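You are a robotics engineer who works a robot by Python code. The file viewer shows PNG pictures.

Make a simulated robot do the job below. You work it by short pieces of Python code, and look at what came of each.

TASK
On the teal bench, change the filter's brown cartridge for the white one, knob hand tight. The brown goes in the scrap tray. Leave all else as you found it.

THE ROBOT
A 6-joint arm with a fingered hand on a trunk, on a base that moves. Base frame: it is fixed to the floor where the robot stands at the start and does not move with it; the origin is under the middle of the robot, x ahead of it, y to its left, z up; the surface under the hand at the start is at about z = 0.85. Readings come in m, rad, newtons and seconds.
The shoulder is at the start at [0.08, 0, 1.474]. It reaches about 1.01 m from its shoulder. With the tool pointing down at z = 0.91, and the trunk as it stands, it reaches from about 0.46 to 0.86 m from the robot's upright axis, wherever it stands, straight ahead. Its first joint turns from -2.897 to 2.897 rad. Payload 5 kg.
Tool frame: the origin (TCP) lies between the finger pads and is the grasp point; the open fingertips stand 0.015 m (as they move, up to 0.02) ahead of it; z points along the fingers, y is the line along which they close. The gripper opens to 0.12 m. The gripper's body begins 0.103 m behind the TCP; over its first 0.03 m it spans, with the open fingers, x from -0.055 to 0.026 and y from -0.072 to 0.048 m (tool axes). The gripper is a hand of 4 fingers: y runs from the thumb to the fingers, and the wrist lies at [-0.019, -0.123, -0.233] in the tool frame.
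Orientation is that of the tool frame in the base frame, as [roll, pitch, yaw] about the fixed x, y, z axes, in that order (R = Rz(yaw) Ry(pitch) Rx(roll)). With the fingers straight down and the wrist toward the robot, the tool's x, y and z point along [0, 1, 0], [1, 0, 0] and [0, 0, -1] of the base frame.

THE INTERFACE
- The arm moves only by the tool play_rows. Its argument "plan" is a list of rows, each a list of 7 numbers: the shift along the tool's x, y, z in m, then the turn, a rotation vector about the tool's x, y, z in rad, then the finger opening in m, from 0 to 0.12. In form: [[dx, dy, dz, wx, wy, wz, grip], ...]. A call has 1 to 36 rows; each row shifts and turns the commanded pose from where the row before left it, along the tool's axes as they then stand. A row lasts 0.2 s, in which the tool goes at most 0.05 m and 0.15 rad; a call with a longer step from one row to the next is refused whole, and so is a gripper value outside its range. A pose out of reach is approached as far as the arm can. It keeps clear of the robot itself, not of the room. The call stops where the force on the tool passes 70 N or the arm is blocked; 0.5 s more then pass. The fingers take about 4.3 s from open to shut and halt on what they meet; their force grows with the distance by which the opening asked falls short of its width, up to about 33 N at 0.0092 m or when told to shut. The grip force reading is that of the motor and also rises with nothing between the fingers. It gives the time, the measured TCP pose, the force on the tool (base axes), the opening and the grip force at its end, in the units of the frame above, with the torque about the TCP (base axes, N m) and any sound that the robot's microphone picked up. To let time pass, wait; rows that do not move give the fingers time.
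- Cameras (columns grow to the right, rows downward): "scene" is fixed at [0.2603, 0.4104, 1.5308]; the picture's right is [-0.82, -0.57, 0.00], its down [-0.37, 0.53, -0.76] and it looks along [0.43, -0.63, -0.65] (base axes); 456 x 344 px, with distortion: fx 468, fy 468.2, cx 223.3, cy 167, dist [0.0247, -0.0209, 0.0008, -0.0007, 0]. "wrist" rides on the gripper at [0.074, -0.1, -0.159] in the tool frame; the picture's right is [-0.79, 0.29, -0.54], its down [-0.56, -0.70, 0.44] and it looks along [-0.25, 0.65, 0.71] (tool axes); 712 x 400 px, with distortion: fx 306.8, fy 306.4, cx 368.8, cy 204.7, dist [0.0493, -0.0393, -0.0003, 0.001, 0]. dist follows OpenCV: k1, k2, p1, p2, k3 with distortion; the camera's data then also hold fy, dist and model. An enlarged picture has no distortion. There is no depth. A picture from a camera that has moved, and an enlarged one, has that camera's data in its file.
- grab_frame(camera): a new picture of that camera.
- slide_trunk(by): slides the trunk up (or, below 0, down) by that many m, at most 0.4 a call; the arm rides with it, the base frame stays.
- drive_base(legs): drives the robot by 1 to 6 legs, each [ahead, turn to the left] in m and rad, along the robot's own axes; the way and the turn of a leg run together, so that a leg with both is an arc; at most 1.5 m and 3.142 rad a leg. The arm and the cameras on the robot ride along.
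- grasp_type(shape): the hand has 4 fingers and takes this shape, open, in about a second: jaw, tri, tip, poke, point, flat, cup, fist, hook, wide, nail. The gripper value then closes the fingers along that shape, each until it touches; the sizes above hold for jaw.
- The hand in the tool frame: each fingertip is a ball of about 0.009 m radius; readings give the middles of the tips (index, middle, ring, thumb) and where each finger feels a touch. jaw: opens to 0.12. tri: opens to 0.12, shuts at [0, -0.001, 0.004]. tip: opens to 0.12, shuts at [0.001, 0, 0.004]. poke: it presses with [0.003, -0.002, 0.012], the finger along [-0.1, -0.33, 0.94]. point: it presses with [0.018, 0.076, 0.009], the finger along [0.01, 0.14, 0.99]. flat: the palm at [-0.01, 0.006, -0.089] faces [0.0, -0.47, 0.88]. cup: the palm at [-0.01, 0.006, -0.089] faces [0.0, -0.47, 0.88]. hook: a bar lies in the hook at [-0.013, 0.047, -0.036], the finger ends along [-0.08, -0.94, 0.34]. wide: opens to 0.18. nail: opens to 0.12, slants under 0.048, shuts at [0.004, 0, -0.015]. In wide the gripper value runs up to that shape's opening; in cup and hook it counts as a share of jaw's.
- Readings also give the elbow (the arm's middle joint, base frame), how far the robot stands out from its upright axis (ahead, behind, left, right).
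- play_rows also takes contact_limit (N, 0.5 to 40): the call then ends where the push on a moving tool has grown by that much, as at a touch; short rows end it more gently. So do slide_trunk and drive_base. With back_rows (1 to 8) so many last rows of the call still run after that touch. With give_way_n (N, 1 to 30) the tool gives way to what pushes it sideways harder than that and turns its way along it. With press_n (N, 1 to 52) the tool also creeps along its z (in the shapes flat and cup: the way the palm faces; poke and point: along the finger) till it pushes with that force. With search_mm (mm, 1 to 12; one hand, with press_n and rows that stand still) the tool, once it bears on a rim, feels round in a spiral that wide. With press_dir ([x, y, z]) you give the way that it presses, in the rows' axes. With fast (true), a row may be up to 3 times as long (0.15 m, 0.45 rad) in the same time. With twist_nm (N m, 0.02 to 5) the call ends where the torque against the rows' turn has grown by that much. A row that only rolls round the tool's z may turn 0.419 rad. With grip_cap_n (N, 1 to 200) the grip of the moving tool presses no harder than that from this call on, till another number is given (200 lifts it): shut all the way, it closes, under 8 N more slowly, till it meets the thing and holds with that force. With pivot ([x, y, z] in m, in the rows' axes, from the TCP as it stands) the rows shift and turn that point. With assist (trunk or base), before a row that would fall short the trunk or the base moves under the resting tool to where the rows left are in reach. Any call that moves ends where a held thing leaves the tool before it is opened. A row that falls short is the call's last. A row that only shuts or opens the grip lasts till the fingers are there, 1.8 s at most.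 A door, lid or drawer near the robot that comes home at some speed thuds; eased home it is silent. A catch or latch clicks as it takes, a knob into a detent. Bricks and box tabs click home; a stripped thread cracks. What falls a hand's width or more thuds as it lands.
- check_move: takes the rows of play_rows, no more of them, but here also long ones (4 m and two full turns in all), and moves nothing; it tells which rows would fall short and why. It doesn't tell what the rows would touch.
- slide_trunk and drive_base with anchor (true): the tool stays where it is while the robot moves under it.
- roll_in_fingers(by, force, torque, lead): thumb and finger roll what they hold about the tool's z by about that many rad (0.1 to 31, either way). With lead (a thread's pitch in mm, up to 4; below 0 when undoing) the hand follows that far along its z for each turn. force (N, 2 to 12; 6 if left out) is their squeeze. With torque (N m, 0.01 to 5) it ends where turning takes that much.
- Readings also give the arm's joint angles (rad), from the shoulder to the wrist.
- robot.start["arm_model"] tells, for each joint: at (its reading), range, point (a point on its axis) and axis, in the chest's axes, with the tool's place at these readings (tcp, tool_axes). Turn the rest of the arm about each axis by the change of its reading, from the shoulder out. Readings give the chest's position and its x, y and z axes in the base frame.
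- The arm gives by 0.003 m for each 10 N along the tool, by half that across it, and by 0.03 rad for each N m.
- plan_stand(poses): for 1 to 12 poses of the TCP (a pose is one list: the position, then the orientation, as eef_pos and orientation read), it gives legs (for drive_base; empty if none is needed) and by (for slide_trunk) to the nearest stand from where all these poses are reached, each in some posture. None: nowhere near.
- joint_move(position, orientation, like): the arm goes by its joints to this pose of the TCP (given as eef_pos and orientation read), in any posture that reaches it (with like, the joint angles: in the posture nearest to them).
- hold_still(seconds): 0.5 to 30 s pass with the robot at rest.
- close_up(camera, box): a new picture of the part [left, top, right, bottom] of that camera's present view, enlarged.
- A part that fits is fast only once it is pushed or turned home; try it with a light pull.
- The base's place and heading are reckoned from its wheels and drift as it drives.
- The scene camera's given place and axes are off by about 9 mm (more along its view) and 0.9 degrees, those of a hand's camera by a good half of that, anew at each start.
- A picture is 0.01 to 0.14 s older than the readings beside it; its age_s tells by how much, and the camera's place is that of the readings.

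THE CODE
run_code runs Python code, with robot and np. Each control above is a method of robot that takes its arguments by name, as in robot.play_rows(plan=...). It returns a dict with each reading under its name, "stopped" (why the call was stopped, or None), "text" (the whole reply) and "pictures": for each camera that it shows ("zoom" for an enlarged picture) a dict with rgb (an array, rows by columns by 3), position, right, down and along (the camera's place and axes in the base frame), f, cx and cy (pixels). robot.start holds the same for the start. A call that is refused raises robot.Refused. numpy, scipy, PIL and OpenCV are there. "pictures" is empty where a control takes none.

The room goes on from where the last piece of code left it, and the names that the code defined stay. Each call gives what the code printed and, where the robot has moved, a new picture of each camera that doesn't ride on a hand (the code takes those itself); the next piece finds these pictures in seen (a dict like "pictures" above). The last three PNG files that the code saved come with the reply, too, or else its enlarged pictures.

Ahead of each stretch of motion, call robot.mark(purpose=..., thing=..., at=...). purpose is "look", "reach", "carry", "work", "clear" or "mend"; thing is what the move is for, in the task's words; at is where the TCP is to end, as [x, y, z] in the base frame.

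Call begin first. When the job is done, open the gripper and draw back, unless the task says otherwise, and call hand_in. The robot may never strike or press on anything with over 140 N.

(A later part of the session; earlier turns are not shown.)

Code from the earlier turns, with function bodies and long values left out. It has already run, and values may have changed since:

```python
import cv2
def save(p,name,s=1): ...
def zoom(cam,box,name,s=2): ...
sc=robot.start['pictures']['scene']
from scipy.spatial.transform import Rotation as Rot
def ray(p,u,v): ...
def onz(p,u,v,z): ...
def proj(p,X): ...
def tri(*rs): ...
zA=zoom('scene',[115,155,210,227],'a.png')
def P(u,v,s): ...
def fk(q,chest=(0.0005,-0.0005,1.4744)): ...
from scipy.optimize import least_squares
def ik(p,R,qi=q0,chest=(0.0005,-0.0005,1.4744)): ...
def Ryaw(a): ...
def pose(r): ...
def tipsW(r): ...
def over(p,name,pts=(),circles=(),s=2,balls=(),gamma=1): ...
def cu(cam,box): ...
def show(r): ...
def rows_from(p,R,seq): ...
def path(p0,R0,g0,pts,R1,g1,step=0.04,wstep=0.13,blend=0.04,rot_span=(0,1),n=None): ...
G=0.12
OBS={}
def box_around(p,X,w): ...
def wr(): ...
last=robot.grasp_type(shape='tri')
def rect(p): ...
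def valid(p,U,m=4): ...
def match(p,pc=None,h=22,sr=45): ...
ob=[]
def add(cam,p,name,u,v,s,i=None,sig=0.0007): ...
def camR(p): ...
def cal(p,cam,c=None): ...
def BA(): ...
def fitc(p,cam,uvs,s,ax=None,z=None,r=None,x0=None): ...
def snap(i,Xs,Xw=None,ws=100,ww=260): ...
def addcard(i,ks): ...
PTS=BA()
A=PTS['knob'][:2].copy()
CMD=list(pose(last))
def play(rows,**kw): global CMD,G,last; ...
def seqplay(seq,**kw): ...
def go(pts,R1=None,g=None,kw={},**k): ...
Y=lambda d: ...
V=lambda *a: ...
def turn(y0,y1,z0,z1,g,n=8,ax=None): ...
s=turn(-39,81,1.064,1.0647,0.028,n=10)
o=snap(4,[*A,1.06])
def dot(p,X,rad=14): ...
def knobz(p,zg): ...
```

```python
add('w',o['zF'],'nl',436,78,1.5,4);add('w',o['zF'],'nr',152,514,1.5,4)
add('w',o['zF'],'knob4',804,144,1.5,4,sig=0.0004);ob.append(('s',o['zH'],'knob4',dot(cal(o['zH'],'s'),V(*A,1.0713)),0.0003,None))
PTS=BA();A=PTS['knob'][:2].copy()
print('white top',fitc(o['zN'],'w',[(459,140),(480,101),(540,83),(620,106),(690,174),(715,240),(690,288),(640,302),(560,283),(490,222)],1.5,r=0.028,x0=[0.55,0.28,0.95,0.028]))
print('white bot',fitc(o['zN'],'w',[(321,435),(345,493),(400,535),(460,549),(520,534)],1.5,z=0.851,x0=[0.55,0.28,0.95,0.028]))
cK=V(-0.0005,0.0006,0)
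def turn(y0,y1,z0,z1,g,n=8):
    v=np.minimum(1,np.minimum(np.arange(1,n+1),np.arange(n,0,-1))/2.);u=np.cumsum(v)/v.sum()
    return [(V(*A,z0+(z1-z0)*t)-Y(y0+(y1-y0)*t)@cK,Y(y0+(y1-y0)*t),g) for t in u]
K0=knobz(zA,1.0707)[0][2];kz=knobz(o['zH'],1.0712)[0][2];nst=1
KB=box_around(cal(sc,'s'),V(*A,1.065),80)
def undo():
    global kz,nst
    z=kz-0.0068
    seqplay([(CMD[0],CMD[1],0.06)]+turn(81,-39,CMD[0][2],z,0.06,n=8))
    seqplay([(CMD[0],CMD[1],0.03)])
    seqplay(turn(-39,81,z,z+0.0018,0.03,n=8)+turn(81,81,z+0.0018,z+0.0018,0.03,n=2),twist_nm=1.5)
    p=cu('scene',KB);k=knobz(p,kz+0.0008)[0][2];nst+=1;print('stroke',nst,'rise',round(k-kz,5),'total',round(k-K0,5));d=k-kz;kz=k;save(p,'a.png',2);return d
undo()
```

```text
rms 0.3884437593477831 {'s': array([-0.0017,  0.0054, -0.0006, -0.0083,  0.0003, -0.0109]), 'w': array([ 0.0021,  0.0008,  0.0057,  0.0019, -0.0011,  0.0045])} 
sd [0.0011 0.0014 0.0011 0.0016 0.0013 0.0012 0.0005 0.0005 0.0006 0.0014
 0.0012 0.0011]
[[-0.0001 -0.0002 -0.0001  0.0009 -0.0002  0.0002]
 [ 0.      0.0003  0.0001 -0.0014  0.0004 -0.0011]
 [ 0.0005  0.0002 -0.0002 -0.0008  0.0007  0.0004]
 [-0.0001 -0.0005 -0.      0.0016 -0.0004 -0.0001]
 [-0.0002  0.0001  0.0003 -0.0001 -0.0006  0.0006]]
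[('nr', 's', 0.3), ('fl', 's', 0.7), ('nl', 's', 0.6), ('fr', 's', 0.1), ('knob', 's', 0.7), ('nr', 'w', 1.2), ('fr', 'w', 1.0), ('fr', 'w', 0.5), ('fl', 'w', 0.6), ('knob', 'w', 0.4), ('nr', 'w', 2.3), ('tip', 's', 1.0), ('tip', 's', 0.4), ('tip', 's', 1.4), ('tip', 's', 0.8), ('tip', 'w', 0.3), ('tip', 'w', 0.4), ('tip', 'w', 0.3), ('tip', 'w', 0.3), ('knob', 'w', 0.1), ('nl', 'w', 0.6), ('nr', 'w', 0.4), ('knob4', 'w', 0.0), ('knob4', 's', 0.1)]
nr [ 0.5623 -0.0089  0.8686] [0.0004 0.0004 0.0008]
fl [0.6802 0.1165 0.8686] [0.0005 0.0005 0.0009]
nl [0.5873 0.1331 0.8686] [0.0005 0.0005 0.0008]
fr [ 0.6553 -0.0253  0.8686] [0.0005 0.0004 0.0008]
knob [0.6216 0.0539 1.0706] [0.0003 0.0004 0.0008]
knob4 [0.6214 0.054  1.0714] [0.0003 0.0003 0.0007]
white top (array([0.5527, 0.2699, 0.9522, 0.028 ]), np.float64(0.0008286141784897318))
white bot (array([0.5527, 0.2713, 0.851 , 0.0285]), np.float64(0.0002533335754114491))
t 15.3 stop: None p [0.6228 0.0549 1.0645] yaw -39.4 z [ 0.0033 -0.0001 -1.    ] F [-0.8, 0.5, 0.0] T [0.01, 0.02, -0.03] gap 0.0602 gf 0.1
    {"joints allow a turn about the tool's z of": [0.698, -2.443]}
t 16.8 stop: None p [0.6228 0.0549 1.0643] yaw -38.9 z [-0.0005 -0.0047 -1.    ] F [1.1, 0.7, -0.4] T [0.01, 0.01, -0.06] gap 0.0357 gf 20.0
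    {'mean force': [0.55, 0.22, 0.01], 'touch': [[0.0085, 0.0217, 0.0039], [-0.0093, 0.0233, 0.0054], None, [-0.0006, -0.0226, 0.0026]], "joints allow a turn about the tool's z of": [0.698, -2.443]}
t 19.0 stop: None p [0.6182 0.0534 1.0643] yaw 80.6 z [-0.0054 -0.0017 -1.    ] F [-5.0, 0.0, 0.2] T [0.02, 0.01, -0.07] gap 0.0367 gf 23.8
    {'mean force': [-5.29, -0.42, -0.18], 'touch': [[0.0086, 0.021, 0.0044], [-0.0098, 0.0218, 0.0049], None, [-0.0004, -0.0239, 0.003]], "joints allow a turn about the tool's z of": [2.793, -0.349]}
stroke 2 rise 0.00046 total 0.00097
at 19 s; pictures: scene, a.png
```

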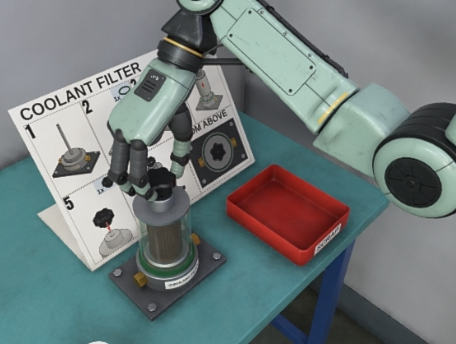

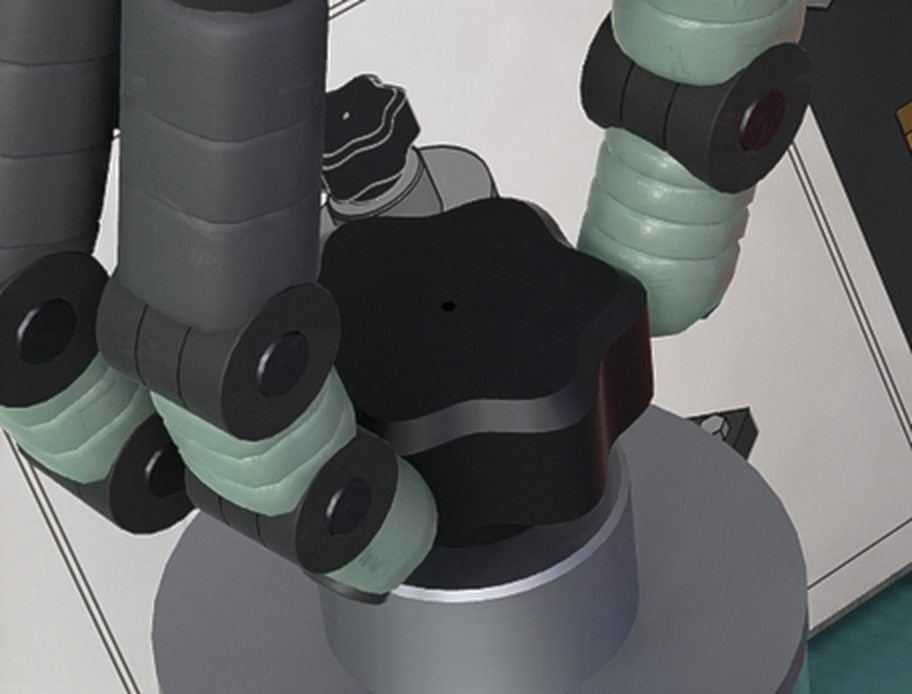

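```python
r=robot.check_move(plan=[[0,0,0,0,0,0,0.03]]);print({k:v for k,v in r.items() if k!='pictures'})
print('meas',tipsW(last));print('cmd',CMD[0]+np.array(last['fingertips'])@CMD[1].T)
r=robot.check_move(plan=[[0,0,1.0,0,0,0,0.03]]);print(r['text'])
print(last['chest position'],last['trunk travel left (down, up)'],last['joint angles'])
for i in OBS:
    rr=OBS[i]['r'];a,B,_=fk(np.array(rr['joint angles']),np.array(rr['chest position']));print(i,a-pose(rr)[0],Rot.from_matrix(B@pose(rr)[1].T).as_rotvec())
rr=last;a,B,_=fk(np.array(rr['joint angles']),np.array(rr['chest position']));print(a-pose(rr)[0],Rot.from_matrix(B@pose(rr)[1].T).as_rotvec())
```

```text
{'stopped': None, 'text': 'every row is in reach\nfingertips at the last pose, as now bent (base frame): [[0.614, 0.081, 1.061], [0.638, 0.08, 1.061], [0.654, 0.044, 1.144], [0.615, 0.025, 1.063]]', 'every row is in reach': '', 'fingertips at the last pose, as now bent (base frame)': [[0.614, 0.081, 1.061], [0.638, 0.08, 1.061], [0.654, 0.044, 1.144], [0.615, 0.025, 1.063]]}
meas [[0.6112 0.0819 1.0593]
 [0.6334 0.0786 1.0592]
 [0.6504 0.0437 1.1421]
 [0.6109 0.0239 1.0611]]
cmd [[0.6139 0.0819 1.0612]
 [0.6361 0.0787 1.0612]
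 [0.6529 0.0438 1.1442]
 [0.6139 0.0239 1.0629]]
would fall short: row 1 (row 1: the arm is stretched; short by 0.738 m and 0.0 rad; the last pose is in reach with the trunk moved by -0.75 m; with assist the robot looks for a place from which the rows are in reach)
fingertips at the last pose, as now bent (base frame): [[0.613, 0.082, 0.061], [0.637, 0.08, 0.061], [0.653, 0.044, 0.144], [0.614, 0.025, 0.063]]
[-0.0009, -0.0006, 1.5535] [-0.833, 0.007] [0.131, 0.459, 0.0, 1.497, 0.677, -1.862, -1.304]
0 [ 0.0004 -0.001  -0.0012] [-0.0003  0.0001 -0.0006]
1 [0.0005 0.     0.0003] [-0.0001 -0.0004 -0.0018]
2 [0.0011 0.0001 0.001 ] [ 0.0002 -0.0017 -0.0015]
3 [0.0012 0.0001 0.001 ] [-0.0003  0.0005 -0.002 ]
4 [-0.0012 -0.     -0.0009] [-0.001   0.0012  0.0001]
[ 0.0001 -0.0008  0.0003] [0.0007 0.0006 0.0006]
at 19 s; pictures: scene
```

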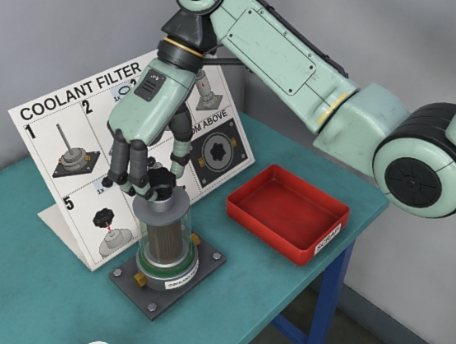

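```python
rng=np.random.default_rng(0)
def getcmd(N=14):
    global CMD,TIPS
    D=[];Z=[]
    for i in range(N):
        d=rng.normal(size=3)*0.25;w=Rot.random(random_state=i).as_rotvec()
        r=robot.check_move(plan=[[*map(float,d),*map(float,w),G]])
        D.append((d,Rot.from_rotvec(w).as_matrix()));Z.append(r['fingertips at the last pose, as now bent (base frame)'])
    p,R=pose(last)
    def f(x):
        RR=R@Rot.from_rotvec(x[3:6]).as_matrix();T=x[6:].reshape(4,3)
        return np.ravel([x[:3]+(d+T@W.T)@RR.T-z for (d,W),z in zip(D,np.array(Z))])
    s=least_squares(f,np.r_[p,0,0,0,np.ravel(last['fingertips'])])
    new=[s.x[:3],R@Rot.from_rotvec(s.x[3:6]).as_matrix()]
    print('cmd',new[0],'was',CMD[0],'rot',Rot.from_matrix(new[1]@CMD[1].T).as_rotvec(),'rms',s.fun.std().round(5));CMD=new;TIPS=s.x[6:].reshape(4,3)
getcmd();print(TIPS)
cK=V(-0.0008,0.0005,0)
for i in range(4):
    if undo()>0.0009 or last['stopped']:break
```

```text
cmd [0.6218 0.0538 1.0663] was [0.6211 0.0534 1.0662] rot [ 0.0004  0.0012 -0.0046] rms 0.00027
[[ 0.012   0.0259  0.0051]
 [-0.012   0.028   0.0049]
 [-0.033  -0.005  -0.0779]
 [ 0.002  -0.0301  0.0029]]
t 23.1 stop: None p [0.622  0.0543 1.0635] yaw -39.0 z [ 0.0059  0.0016 -1.    ] F [0.4, 0.9, -0.2] T [-0.01, 0.0, 0.01] gap 0.06 gf 0.1
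    {"joints allow a turn about the tool's z of": [0.698, -2.443]}
t 24.6 stop: None p [0.6219 0.0545 1.0631] yaw -38.8 z [ 0.0005 -0.0004 -1.    ] F [0.5, 0.6, 0.4] T [-0.01, 0.03, -0.04] gap 0.0362 gf 28.7
    {'mean force': [-0.07, 0.21, 0.06], 'touch': [[0.0089, 0.0215, 0.0039], [-0.0099, 0.022, 0.0049], None, [-0.0007, -0.0227, 0.0031]], "joints allow a turn about the tool's z of": [0.698, -2.443]}
t 27.0 stop: None p [0.6197 0.0533 1.0641] yaw 81.1 z [ 0.0006 -0.0027 -1.    ] F [-2.9, -0.1, -4.1] T [-0.02, 0.01, -0.02] gap 0.0368 gf 22.6
    {'mean force': [-3.79, -0.33, -3.76], 'touch': [[0.0106, 0.0207, 0.0055], [-0.0084, 0.022, 0.0052], None, [0.0, -0.0237, 0.0028]], "joints allow a turn about the tool's z of": [2.793, -0.349]}
stroke 3 rise 0.00052 total 0.00149
t 30.8 stop: None p [0.6231 0.0548 1.0649] yaw -39.4 z [ 0.0017  0.0012 -1.    ] F [0.3, -0.7, -0.2] T [-0.01, 0.0, 0.04] gap 0.0592 gf 0.0
    {"joints allow a turn about the tool's z of": [0.698, -2.443]}
t 32.3 stop: None p [0.6217 0.0543 1.0638] yaw -39.2 z [ 0.0008  0.0019 -1.    ] F [0.7, 1.7, -0.5] T [0.02, 0.0, 0.03] gap 0.0368 gf 29.0
    {'mean force': [-0.33, 0.78, 0.13], 'touch': [[0.0093, 0.0206, 0.0042], [-0.0116, 0.0222, 0.0054], None, [-0.0014, -0.0237, 0.0028]], "joints allow a turn about the tool's z of": [0.698, -2.443]}
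t 34.5 stop: None p [0.6202 0.054  1.0665] yaw 81.0 z [ 0.0004  0.0026 -1.    ] F [-4.3, -1.6, -3.6] T [-0.06, 0.03, -0.05] gap 0.0371 gf 24.0
    {'mean force': [-4.7, -2.12, -2.74], 'touch': [[0.0095, 0.0205, 0.0047], [-0.0089, 0.0217, 0.006], None, [0.0001, -0.0242, 0.0029]], "joints allow a turn about the tool's z of": [2.793, -0.349]}
stroke 4 rise 0.00047 total 0.00196
t 38.7 stop: None p [0.6233 0.0555 1.0665] yaw -38.9 z [ 0.0006  0.0033 -1.    ] F [-0.2, 0.1, -0.3] T [0.0, 0.04, -0.04] gap 0.0601 gf 0.1
    {"joints allow a turn about the tool's z of": [0.698, -2.443]}
t 40.2 stop: None p [0.6236 0.0555 1.0665] yaw -38.7 z [ 0.      0.0026 -1.    ] F [1.3, 0.3, 0.8] T [-0.01, -0.03, -0.02] gap 0.0357 gf 27.5
    {'mean force': [0.6, -0.11, 0.05], 'touch': [[0.0102, 0.0208, 0.0044], [-0.0105, 0.0219, 0.0044], None, [-0.0013, -0.0227, 0.0033]], "joints allow a turn about the tool's z of": [0.698, -2.443]}
t 42.5 stop: None p [0.6193 0.0526 1.0666] yaw 81.3 z [ 0.0031  0.0001 -1.    ] F [-5.0, -0.9, -1.6] T [-0.11, 0.05, -0.07] gap 0.037 gf 25.7
    {'mean force': [-5.65, -0.89, -2.2], 'touch': [[0.0108, 0.0204, 0.0041], [-0.0086, 0.0223, 0.0055], None, [-0.0002, -0.0234, 0.0033]], "joints allow a turn about the tool's z of": [2.793, -0.349]}
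stroke 5 rise 0.00055 total 0.00251
t 46.7 stop: None p [0.6234 0.0559 1.0667] yaw -39.2 z [ 0.0014  0.0027 -1.    ] F [0.1, 0.9, 0.1] T [-0.02, -0.03, 0.0] gap 0.0599 gf 0.0
    {"joints allow a turn about the tool's z of": [0.698, -2.443]}
t 48.0 stop: None p [0.6234 0.0563 1.0662] yaw -39.0 z [-0.0034  0.0015 -1.    ] F [0.0, 1.6, -0.6] T [0.05, -0.03, 0.01] gap 0.0366 gf 24.6
    {'mean force': [-0.2, 0.62, 0.15], 'touch': [[0.0089, 0.0203, 0.0049], [-0.01, 0.0231, 0.0047], None, [-0.0005, -0.0223, 0.0028]], "joints allow a turn about the tool's z of": [0.698, -2.443]}
t 50.2 stop: None p [0.6196 0.0528 1.0663] yaw 81.0 z [ 0.0065  0.0026 -1.    ] F [-5.7, -0.4, -0.6] T [0.06, 0.02, -0.05] gap 0.0363 gf 21.3
    {'mean force': [-6.09, -0.64, -0.23], 'touch': [[0.0096, 0.02, 0.0051], [-0.0104, 0.0223, 0.0054], None, [-0.0005, -0.0231, 0.0033]], "joints allow a turn about the tool's z of": [2.793, -0.349]}
stroke 6 rise 0.00048 total 0.00299
at 50 s; pictures: scene, a.png
```

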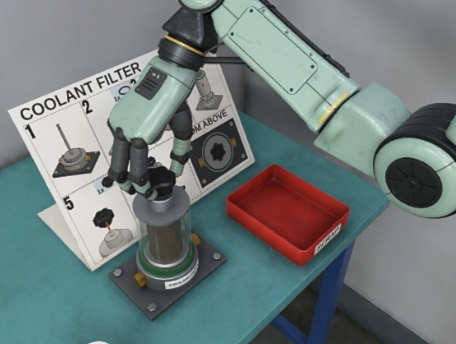

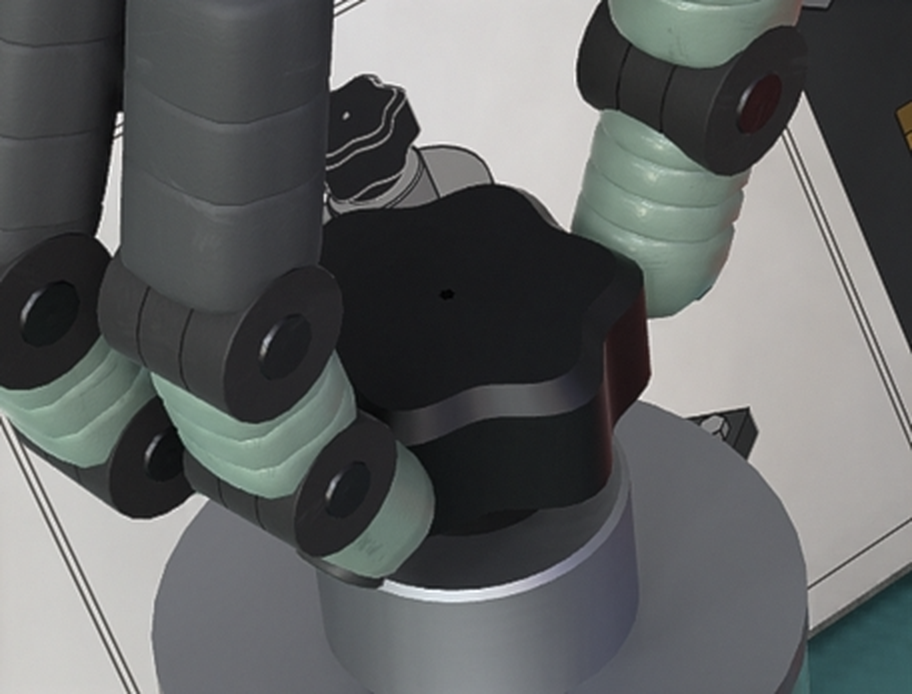

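```python
getcmd()
AC=V(0.6208,0.0532)
def turn(y0,y1,z0,z1,g,n=8):
    v=np.minimum(1,np.minimum(np.arange(1,n+1),np.arange(n,0,-1))/2.);u=np.cumsum(v)/v.sum()
    return [(V(*AC,z0+(z1-z0)*t),Y(y0+(y1-y0)*t),g) for t in u]
def show(r):
    p,R=pose(r);yaw=np.degrees(np.arctan2(R[1,1],R[0,1]))
    print('t',r['t'],'stop:',r['stopped'],'p',p,'yaw %.1f'%yaw,'z',R[:2,2],'F',r.get('mean force',r['ft_force']),'T',r['wrist_torque'],'gap',r['finger_gap'],'gf',r['grasp_force'])
    std={'stopped','text','t','eef_pos','orientation','ft_force','wrist_torque','finger_gap','grasp_force','shape','fingertips','joint angles','elbow','trunk travel left (down, up)','robot x, y, heading','stands out','chest position','chest axes','pictures','touch','mean force',"joints allow a turn about the tool's z of"}
    ex={k:v for k,v in r.items() if k not in std}
    if ex: print('   ',ex)
def undo():
    global kz,nst
    z=kz-0.0072
    seqplay([(CMD[0],CMD[1],0.06)]+turn(81,-39,CMD[0][2],z,0.06,n=8)+[(V(*AC,z),Y(-39),0.029)])
    seqplay(turn(-39,81,z,z+0.0024,0.029,n=8)+turn(81,81,z+0.0024,z+0.0024,0.029,n=2),twist_nm=1.5)
    p=cu('scene',KB);k=knobz(p,kz+0.0008)[0][2];nst+=1;print('stroke',nst,'rise',round(k-kz,5),'total',round(k-K0,5));d=k-kz;kz=k;save(p,'a.png',2);return d
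for i in range(4):
    d=undo()
    if d>0.0007 or d<0.0003 or last['stopped']:break
```

```text
cmd [0.622  0.0535 1.0686] was [0.6208 0.0536 1.0683] rot [-0.0003  0.0002 -0.0002] rms 0.00028
t 55.6 stop: None p [0.6208 0.0547 1.0656] yaw -38.8 z [0.0006 0.0033] F [0.7, 0.7, -0.6] T [0.02, 0.01, 0.0] gap 0.0354 gf 30.4
t 58.1 stop: None p [0.6205 0.0526 1.0665] yaw 81.3 z [0.0011 0.0004] F [-2.35, -1.21, -1.73] T [-0.07, 0.02, -0.08] gap 0.0355 gf 24.0
stroke 7 rise 0.00053 total 0.00351
t 62.7 stop: None p [0.6207 0.0534 1.0661] yaw -38.8 z [-0.0002 -0.0012] F [2.4, -1.0, 0.3] T [0.01, 0.01, 0.01] gap 0.0378 gf 23.2
t 64.9 stop: None p [0.6204 0.0524 1.0672] yaw 81.0 z [-0.0019  0.0009] F [-1.53, -0.11, -3.14] T [-0.02, -0.01, 0.0] gap 0.0353 gf 22.4
stroke 8 rise 0.00051 total 0.00402
t 70.1 stop: None p [0.6216 0.0533 1.0664] yaw -38.7 z [-0.005   0.0027] F [1.1, 2.6, -1.1] T [0.03, 0.05, 0.02] gap 0.0352 gf 27.9
t 72.3 stop: None p [0.6213 0.0526 1.0685] yaw 81.1 z [-0.0024 -0.0023] F [-0.44, -0.07, -3.14] T [0.06, 0.02, 0.0] gap 0.036 gf 24.9
stroke 9 rise 0.00049 total 0.00451
t 77.5 stop: None p [0.6215 0.0524 1.0682] yaw -38.9 z [0.0011 0.0004] F [-0.4, 1.4, -0.1] T [0.0, 0.02, -0.04] gap 0.0351 gf 28.4
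t 79.9 stop: None p [0.6217 0.0523 1.069 ] yaw 81.0 z [0.0001 0.0006] F [-0.06, -0.69, -1.77] T [0.05, 0.03, -0.01] gap 0.0358 gf 24.5
stroke 10 rise 0.00048 total 0.00499
at 80 s; pictures: scene, a.png
```

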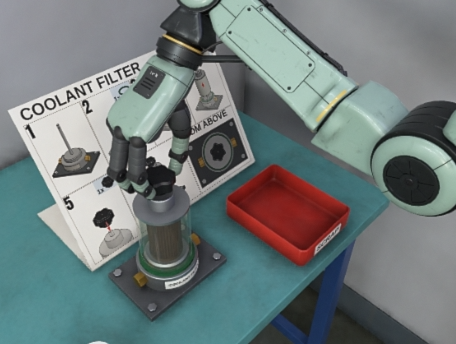

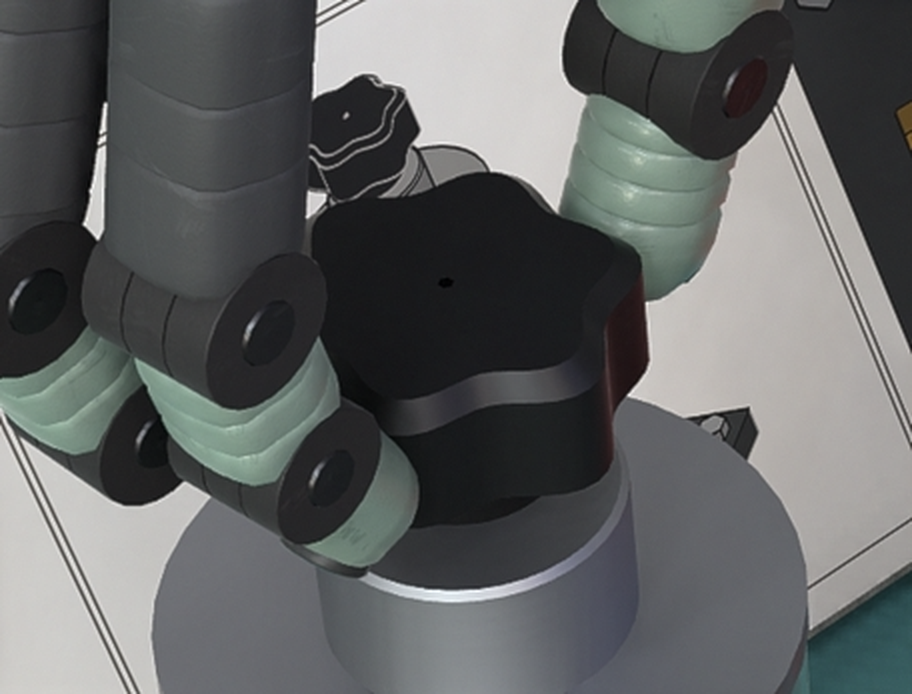

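```python
getcmd()
for i in range(5):
    d=undo()
    if d>0.00068 or d<0.0003 or last['stopped']:break
```

```text
cmd [0.6208 0.0532 1.0694] was [0.6208 0.0532 1.0705] rot [ 0.0001 -0.      0.0002] rms 0.00025
t 84.7 stop: None p [0.6219 0.0532 1.0682] yaw -39.0 z [-0.0008 -0.0019] F [-0.1, 1.2, -0.7] T [0.07, 0.04, 0.02] gap 0.0355 gf 28.8
t 87.0 stop: None p [0.6212 0.0535 1.069 ] yaw 80.9 z [-0.0004 -0.0026] F [-0.04, -0.62, -1.83] T [0.06, 0.0, -0.01] gap 0.0355 gf 24.5
stroke 11 rise 0.00052 total 0.00551
t 91.5 stop: None p [0.6206 0.0535 1.0685] yaw -39.1 z [-0.0028  0.0023] F [2.9, 0.0, 0.2] T [-0.02, -0.04, 0.05] gap 0.036 gf 32.0
t 93.7 stop: None p [0.6213 0.0527 1.0687] yaw 81.1 z [-0.0032 -0.0011] F [-0.27, -1.59, -1.61] T [0.01, 0.03, -0.04] gap 0.0361 gf 24.4
stroke 12 rise 0.00049 total 0.006
t 98.3 stop: None p [0.622  0.0549 1.0689] yaw -39.0 z [0.0031 0.0013] F [-1.4, 0.5, -0.5] T [0.03, -0.01, 0.0] gap 0.0373 gf 33.2
t 100.5 stop: None p [0.6205 0.0528 1.0705] yaw 81.0 z [ 0.0014 -0.0039] F [-1.62, -0.11, -0.67] T [-0.01, 0.05, 0.01] gap 0.0367 gf 27.1
stroke 13 rise 0.00265 total 0.00866
at 101 s; pictures: scene, a.png
```

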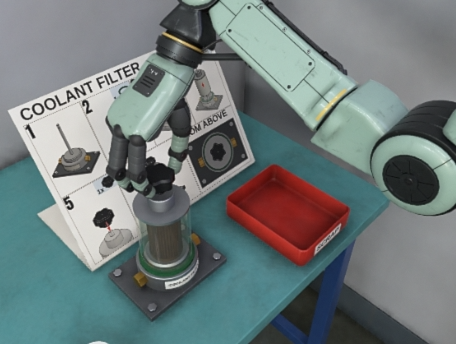

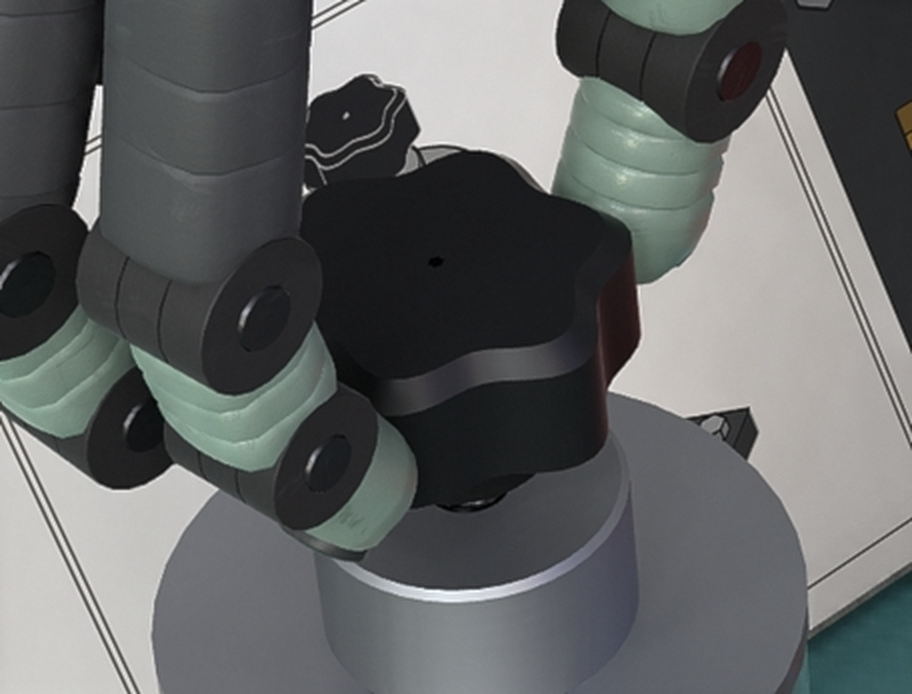

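```python
getcmd()
S=cal(sc,'s');print('edge',onz(S,391,196,0.851),onz(S,243,343,0.851),'tray',[onz(S,*q,0.895) for q in [(274,164),(227,198),(303,253),(350,207)]])
OBS[5]=dict(r=last,w=wr(),cmd=list(CMD),zT=cu('wrist',[240,200,500,346]));KFREE=list(CMD)
KS=V(0.503,0.135,0.872)
robot.mark(purpose='carry',thing='filter knob',at=list(KS))
p,R=CMD
s=[(p+V(0,0,dz),R,G) for dz in (0.003,0.008,0.015)]
s+=path(s[-1][0],R,G,[[p[0],p[1],1.115],[KS[0],KS[1],1.10],[KS[0],KS[1],0.885]],Y(21),G,blend=0.05,step=0.035,rot_span=(0,0.7))
print(len(s),robot.check_move(plan=rows_from(*CMD,s))['text'])
seqplay(s)
o=snap(6,KS+V(0,0,0.02));save(o['zH'],'a.png',2);save(o['w'],'b.png',1.5)
zR=cu('scene',KB);save(zR,'c.png',2)
```

```text
cmd [0.6209 0.0533 1.0712] was [0.6208 0.0532 1.0719] rot [ 0.0001 -0.0002  0.    ] rms 0.00026
edge [ 0.3673 -0.3536  0.851 ] [0.4404 0.0927 0.851 ] tray [array([ 0.5919, -0.2546,  0.895 ]), array([ 0.6146, -0.1155,  0.895 ]), array([ 0.434 , -0.0814,  0.895 ]), array([ 0.4127, -0.23  ,  0.895 ])]
17 every row is in reach
fingertips at the last pose, as now bent (base frame): [[0.524, 0.156, 0.88], [0.533, 0.134, 0.881], [0.51, 0.102, 0.963], [0.475, 0.124, 0.882]]
t 104.4 stop: None p [0.5021 0.1356 0.8854] yaw 21.0 z [-0.0034 -0.0013] F [0.1, 0.9, -1.3] T [-0.04, 0.02, -0.03] gap 0.0364 gf 27.2
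at 104 s; pictures: scene, a.png, b.png, c.png
```

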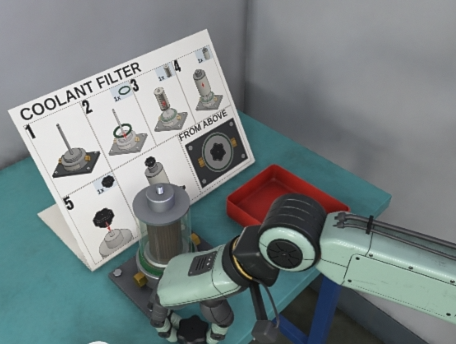

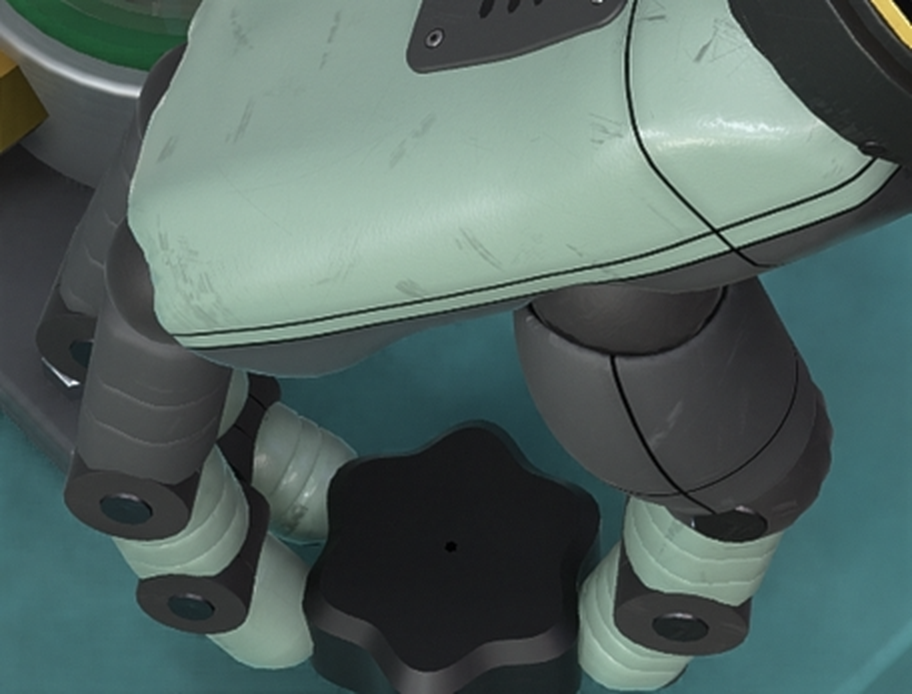

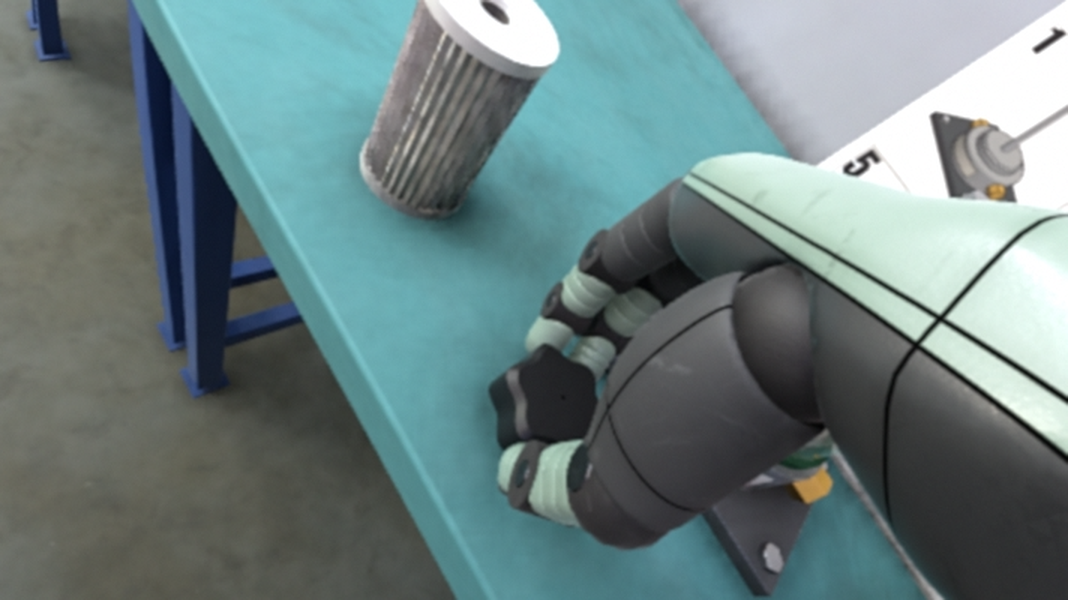

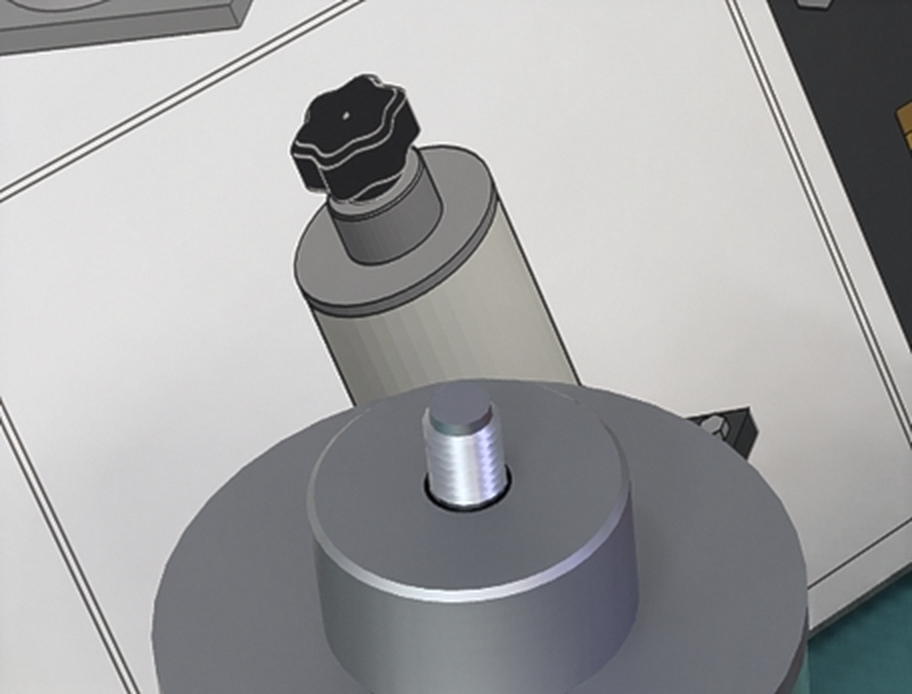

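```python
o['zN']=cu('wrist',[170,0,450,157])
Rq=cal(zR,'s')
print('rod tip',tri(ray(Rq,*P(461,404,2)),(V(*A,0),V(0,0,1))),'boss top',fitc(zR,'s',[(314,500),(350,425),(470,590),(623,470),(580,405),(380,569),(570,556)],2,ax=A,x0=[0,0,1.04,0.02]))
print('boss top free',fitc(zR,'s',[(314,500),(350,425),(470,590),(623,470),(580,405),(380,569),(570,556)],2,z=1.04,x0=[*A,1.04,0.02]))
go([[KS[0],KS[1],0.866]],n=8,kw=dict(contact_limit=3))
save(o['zN'],'a.png',1.5)
```

```text
rod tip (array([0.6215, 0.0538, 1.0546]), [0.00018161598726994273, 0.00018161598727000678]) boss top (array([0.6216, 0.0539, 1.0409, 0.0198]), np.float64(0.0009666843796708562))
boss top free (array([0.622 , 0.053 , 1.04  , 0.0199]), np.float64(0.0007098344181984094))
t 106.2 stop: stopped in row 7: the force on the tool changed by as much as was asked; the commanded pose now lies on the row's line, as far along as the tool got p [0.5021 0.1357 0.8739] yaw 21.0 z [-0.0034 -0.0013] F [0.4, 0.6, 0.7] T [-0.02, -0.05, -0.02] gap 0.0374 gf 29.1
    {'stopped in row 7': "the force on the tool changed by as much as was asked; the commanded pose now lies on the row's line, as far along as the tool got"}
at 106 s; pictures: scene, a.png
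```

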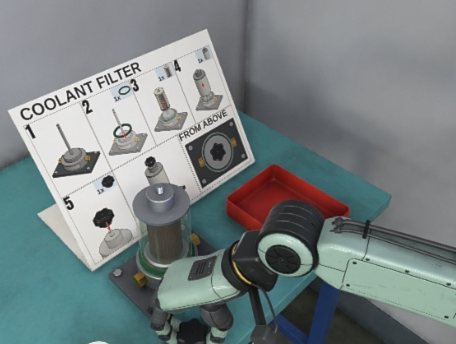

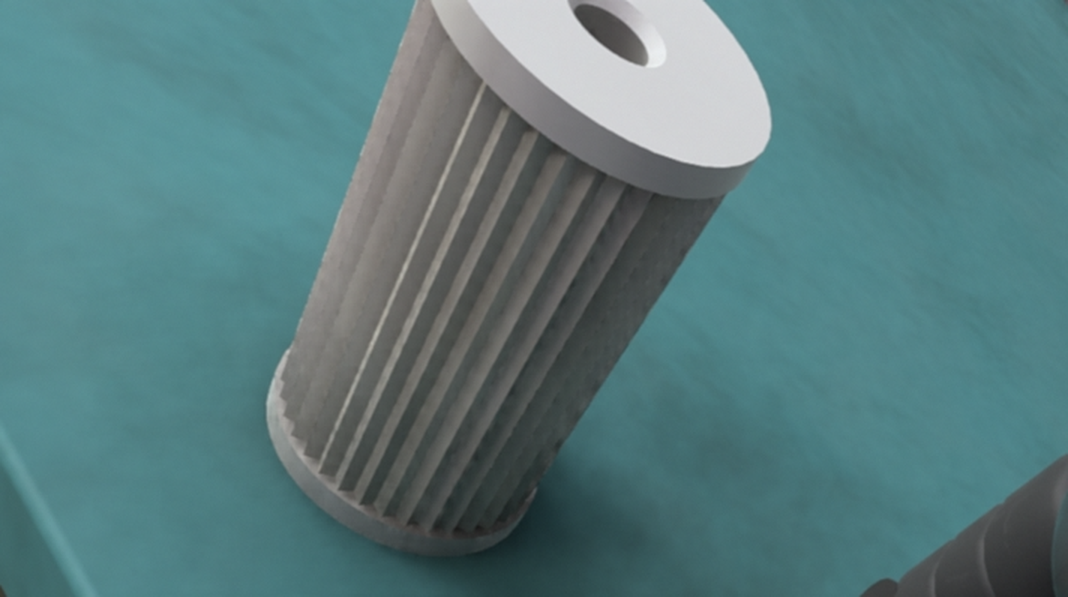

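```python
getcmd();KPUT=list(CMD)
robot.mark(purpose='clear',thing='filter knob',at=[KS[0],KS[1],0.93])
seqplay([(CMD[0],CMD[1],0.062)])
OBS[7]=dict(r=last,w=wr(),zT=cu('wrist',[240,200,500,346]),zN=cu('wrist',[170,0,450,157]))
robot.mark(purpose='reach',thing='filter bowl',at=[*AC,1.0355])
go([[KS[0],KS[1],1.10],[*AC,1.105],[*AC,1.0365]],Y(15),0.062,blend=0.06,step=0.038)
o=snap(8,[*A,1.035])
over(cal(o['zH'],'s'),'a.png',balls=[(t,0.009) for t in tipsW(last)])
over(cal(o['zT'],'w'),'b.png',pts=[V(*A,1.0546)],circles=[((*A,1.041),0.02)],s=1.5)
zK=cu('scene',box_around(S,KS,80));save(zK,'c.png',2)
```

```text
cmd [0.5029 0.135  0.8736] was [0.5021 0.1357 0.8739] rot [ 0.001  -0.0037  0.0008] rms 0.00029
t 107.8 stop: None p [0.5019 0.1356 0.8735] yaw 21.0 z [-0.0034 -0.0013] F [0.09, -0.29, 0.57] T [0.01, 0.01, 0.01] gap 0.0621 gf 0.1
t 110.8 stop: None p [0.6222 0.0528 1.0367] yaw 15.0 z [-0.0042  0.002 ] F [0.4, -0.7, 0.2] T [-0.02, 0.06, -0.01] gap 0.0621 gf 0.1
at 111 s; pictures: scene, a.png, b.png, c.png
```

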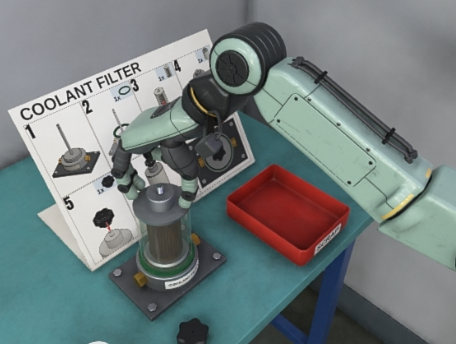

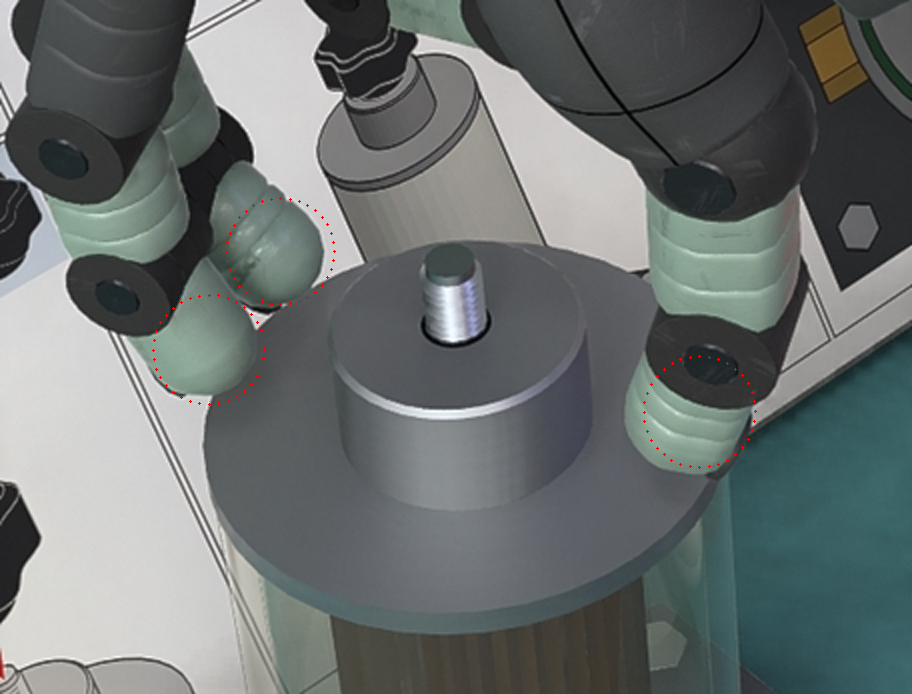

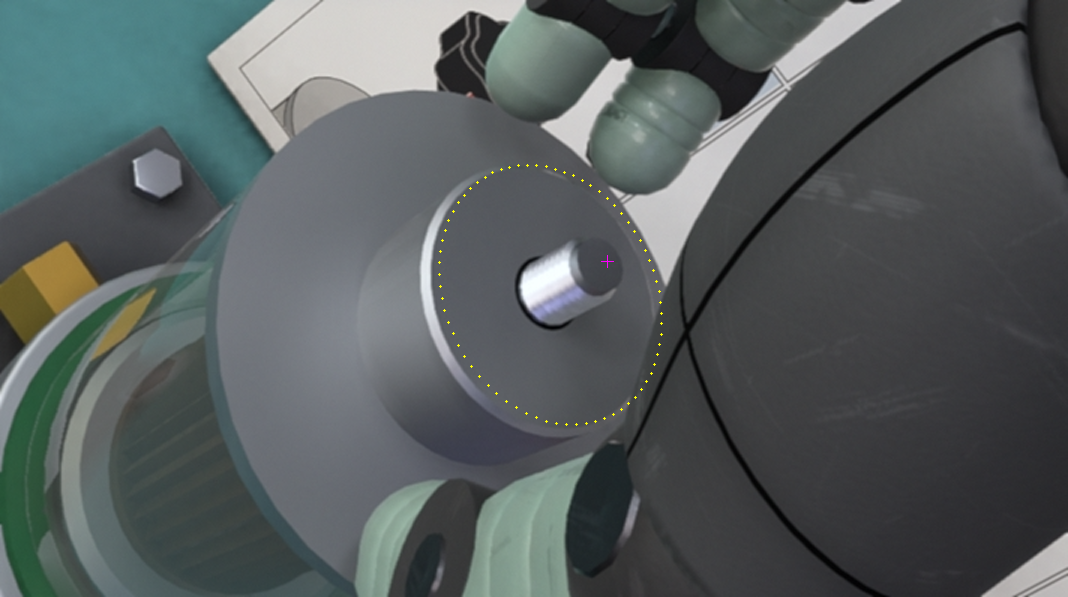

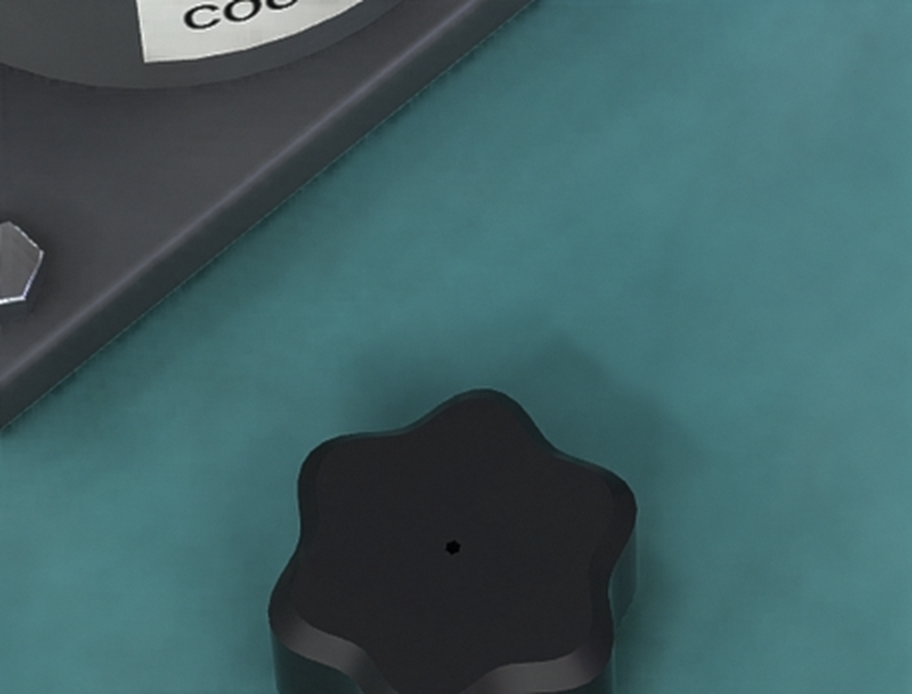

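```python
getcmd()
seqplay([(V(*AC,1.036),Y(15),0.028)]);print(last['fingertips'],last.get('touch'))
getcmd();BGRIP=list(CMD);OBS[9]=dict(r=last,w=wr(),zT=cu('wrist',[200,200,500,369]),cmd=list(CMD))
BS=V(0.492,-0.005,0.988)
robot.mark(purpose='carry',thing='filter bowl',at=list(BS))
go([[*CMD[0][:2],1.062]],n=6,kw=dict(contact_limit=15))
o=snap(10,[*A,0.98],[*A,1.03],ws=190,ww=330);save(o['zH'],'a.png',2);save(o['zT'],'b.png',1.5)
```

```text
cmd [0.6207 0.0532 1.0367] was [0.6208 0.0532 1.0365] rot [ 0.0003 -0.0001  0.0002] rms 0.00028
t 112.3 stop: None p [0.6212 0.0525 1.0355] yaw 15.0 z [-0.0042  0.002 ] F [-0.5, 0.1, 0.5] T [0.01, 0.03, -0.02] gap 0.0316 gf 22.7
[[0.0114, 0.0233, 0.0037], [-0.0113, 0.0252, 0.0043], [-0.0329, -0.0082, -0.0721], [0.0001, -0.0276, 0.0026]] [[0.0088, 0.0181, 0.0033], [-0.0096, 0.0199, 0.0044], None, [-0.0007, -0.0212, 0.0036]]
cmd [0.6209 0.0532 1.0359] was [0.6208 0.0532 1.036 ] rot [-0.0002  0.0001  0.    ] rms 0.00026
t 113.9 stop: None p [0.6219 0.0529 1.062 ] yaw 15.0 z [-0.0023  0.0025] F [0.1, 0.6, -3.8] T [-0.02, 0.01, 0.02] gap 0.0317 gf 15.1
at 114 s; pictures: scene, a.png, b.png
```

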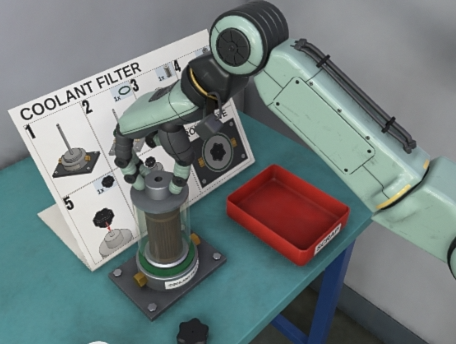

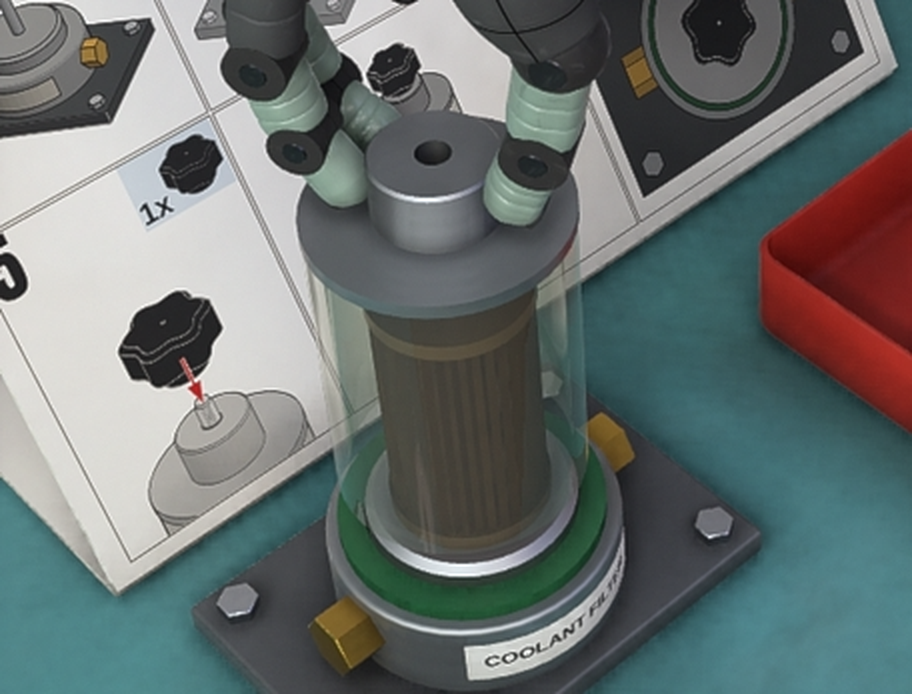

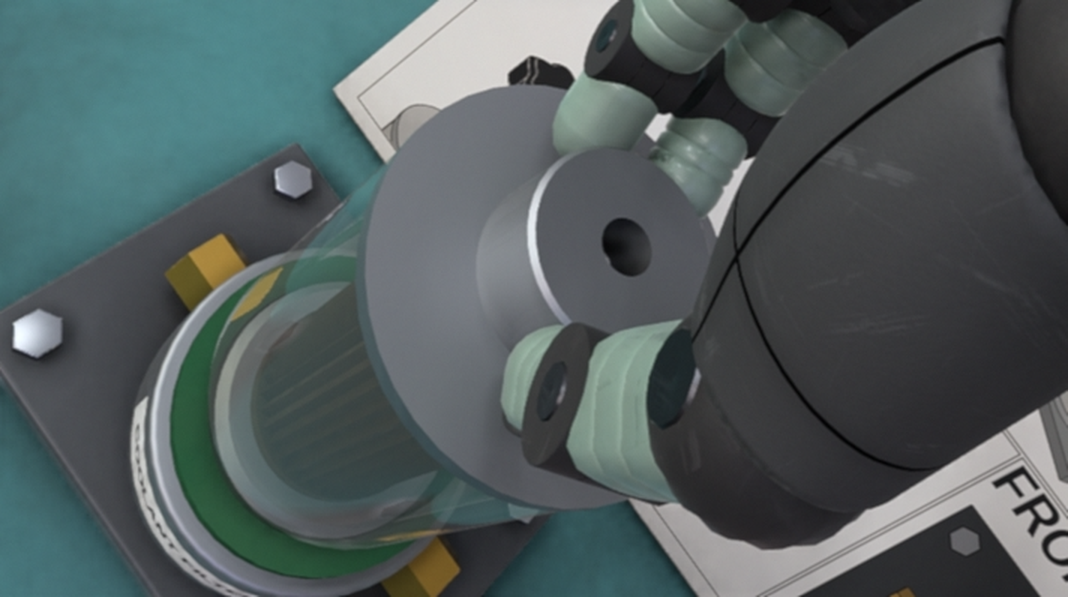

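```python
s=path(*CMD,G,[[*AC,1.215]],Y(15),0.02,step=0.025)
s2=path(s[-1][0],Y(15),G,[[*BS[:2],1.215],[*BS[:2],1.0]],Y(15),0.02,step=0.03)
print(robot.check_move(plan=rows_from(*CMD,s+s2))['text'])
qq=np.array(last['joint angles']);ms=[]
for p_,R_,_ in s+s2:
    qq,e,m=ik(p_,R_,qq,V(0,0,1.554));ms.append(round(m,2))
print(ms)
seqplay(s)
o=snap(11,[*A,1.13],[*A,1.13],ws=220,ww=400);save(o['zH'],'a.png',2);save(o['zT'],'b.png',1.5)
```

```text
would fall short: row 14 (row 14: joint 5 at its end (1 is at the shoulder); short by 0.008 m and 0.0 rad; another posture of the arm reaches the last pose; with assist the robot looks for a place from which the rows are in reach)
fingertips at the last pose, as now bent (base frame): [[0.512, 0.013, 0.995], [0.519, -0.009, 0.995], [0.496, -0.038, 1.078], [0.465, -0.011, 0.997]]
[0.53, 0.48, 0.42, 0.36, 0.31, 0.25, 0.19, 0.15, 0.13, 0.11, 0.08, 0.05, 0.01, -0.02, 0.01, 0.1, 0.18, 0.22, 0.27, 0.33, 0.39, 0.44, 0.46]
t 116.0 stop: None p [0.6203 0.052  1.2154] yaw 15.0 z [-0.0042  0.002 ] F [-1.1, -0.8, -3.4] T [0.03, 0.02, 0.03] gap 0.0283 gf 29.7
at 116 s; pictures: scene, a.png, b.png
```

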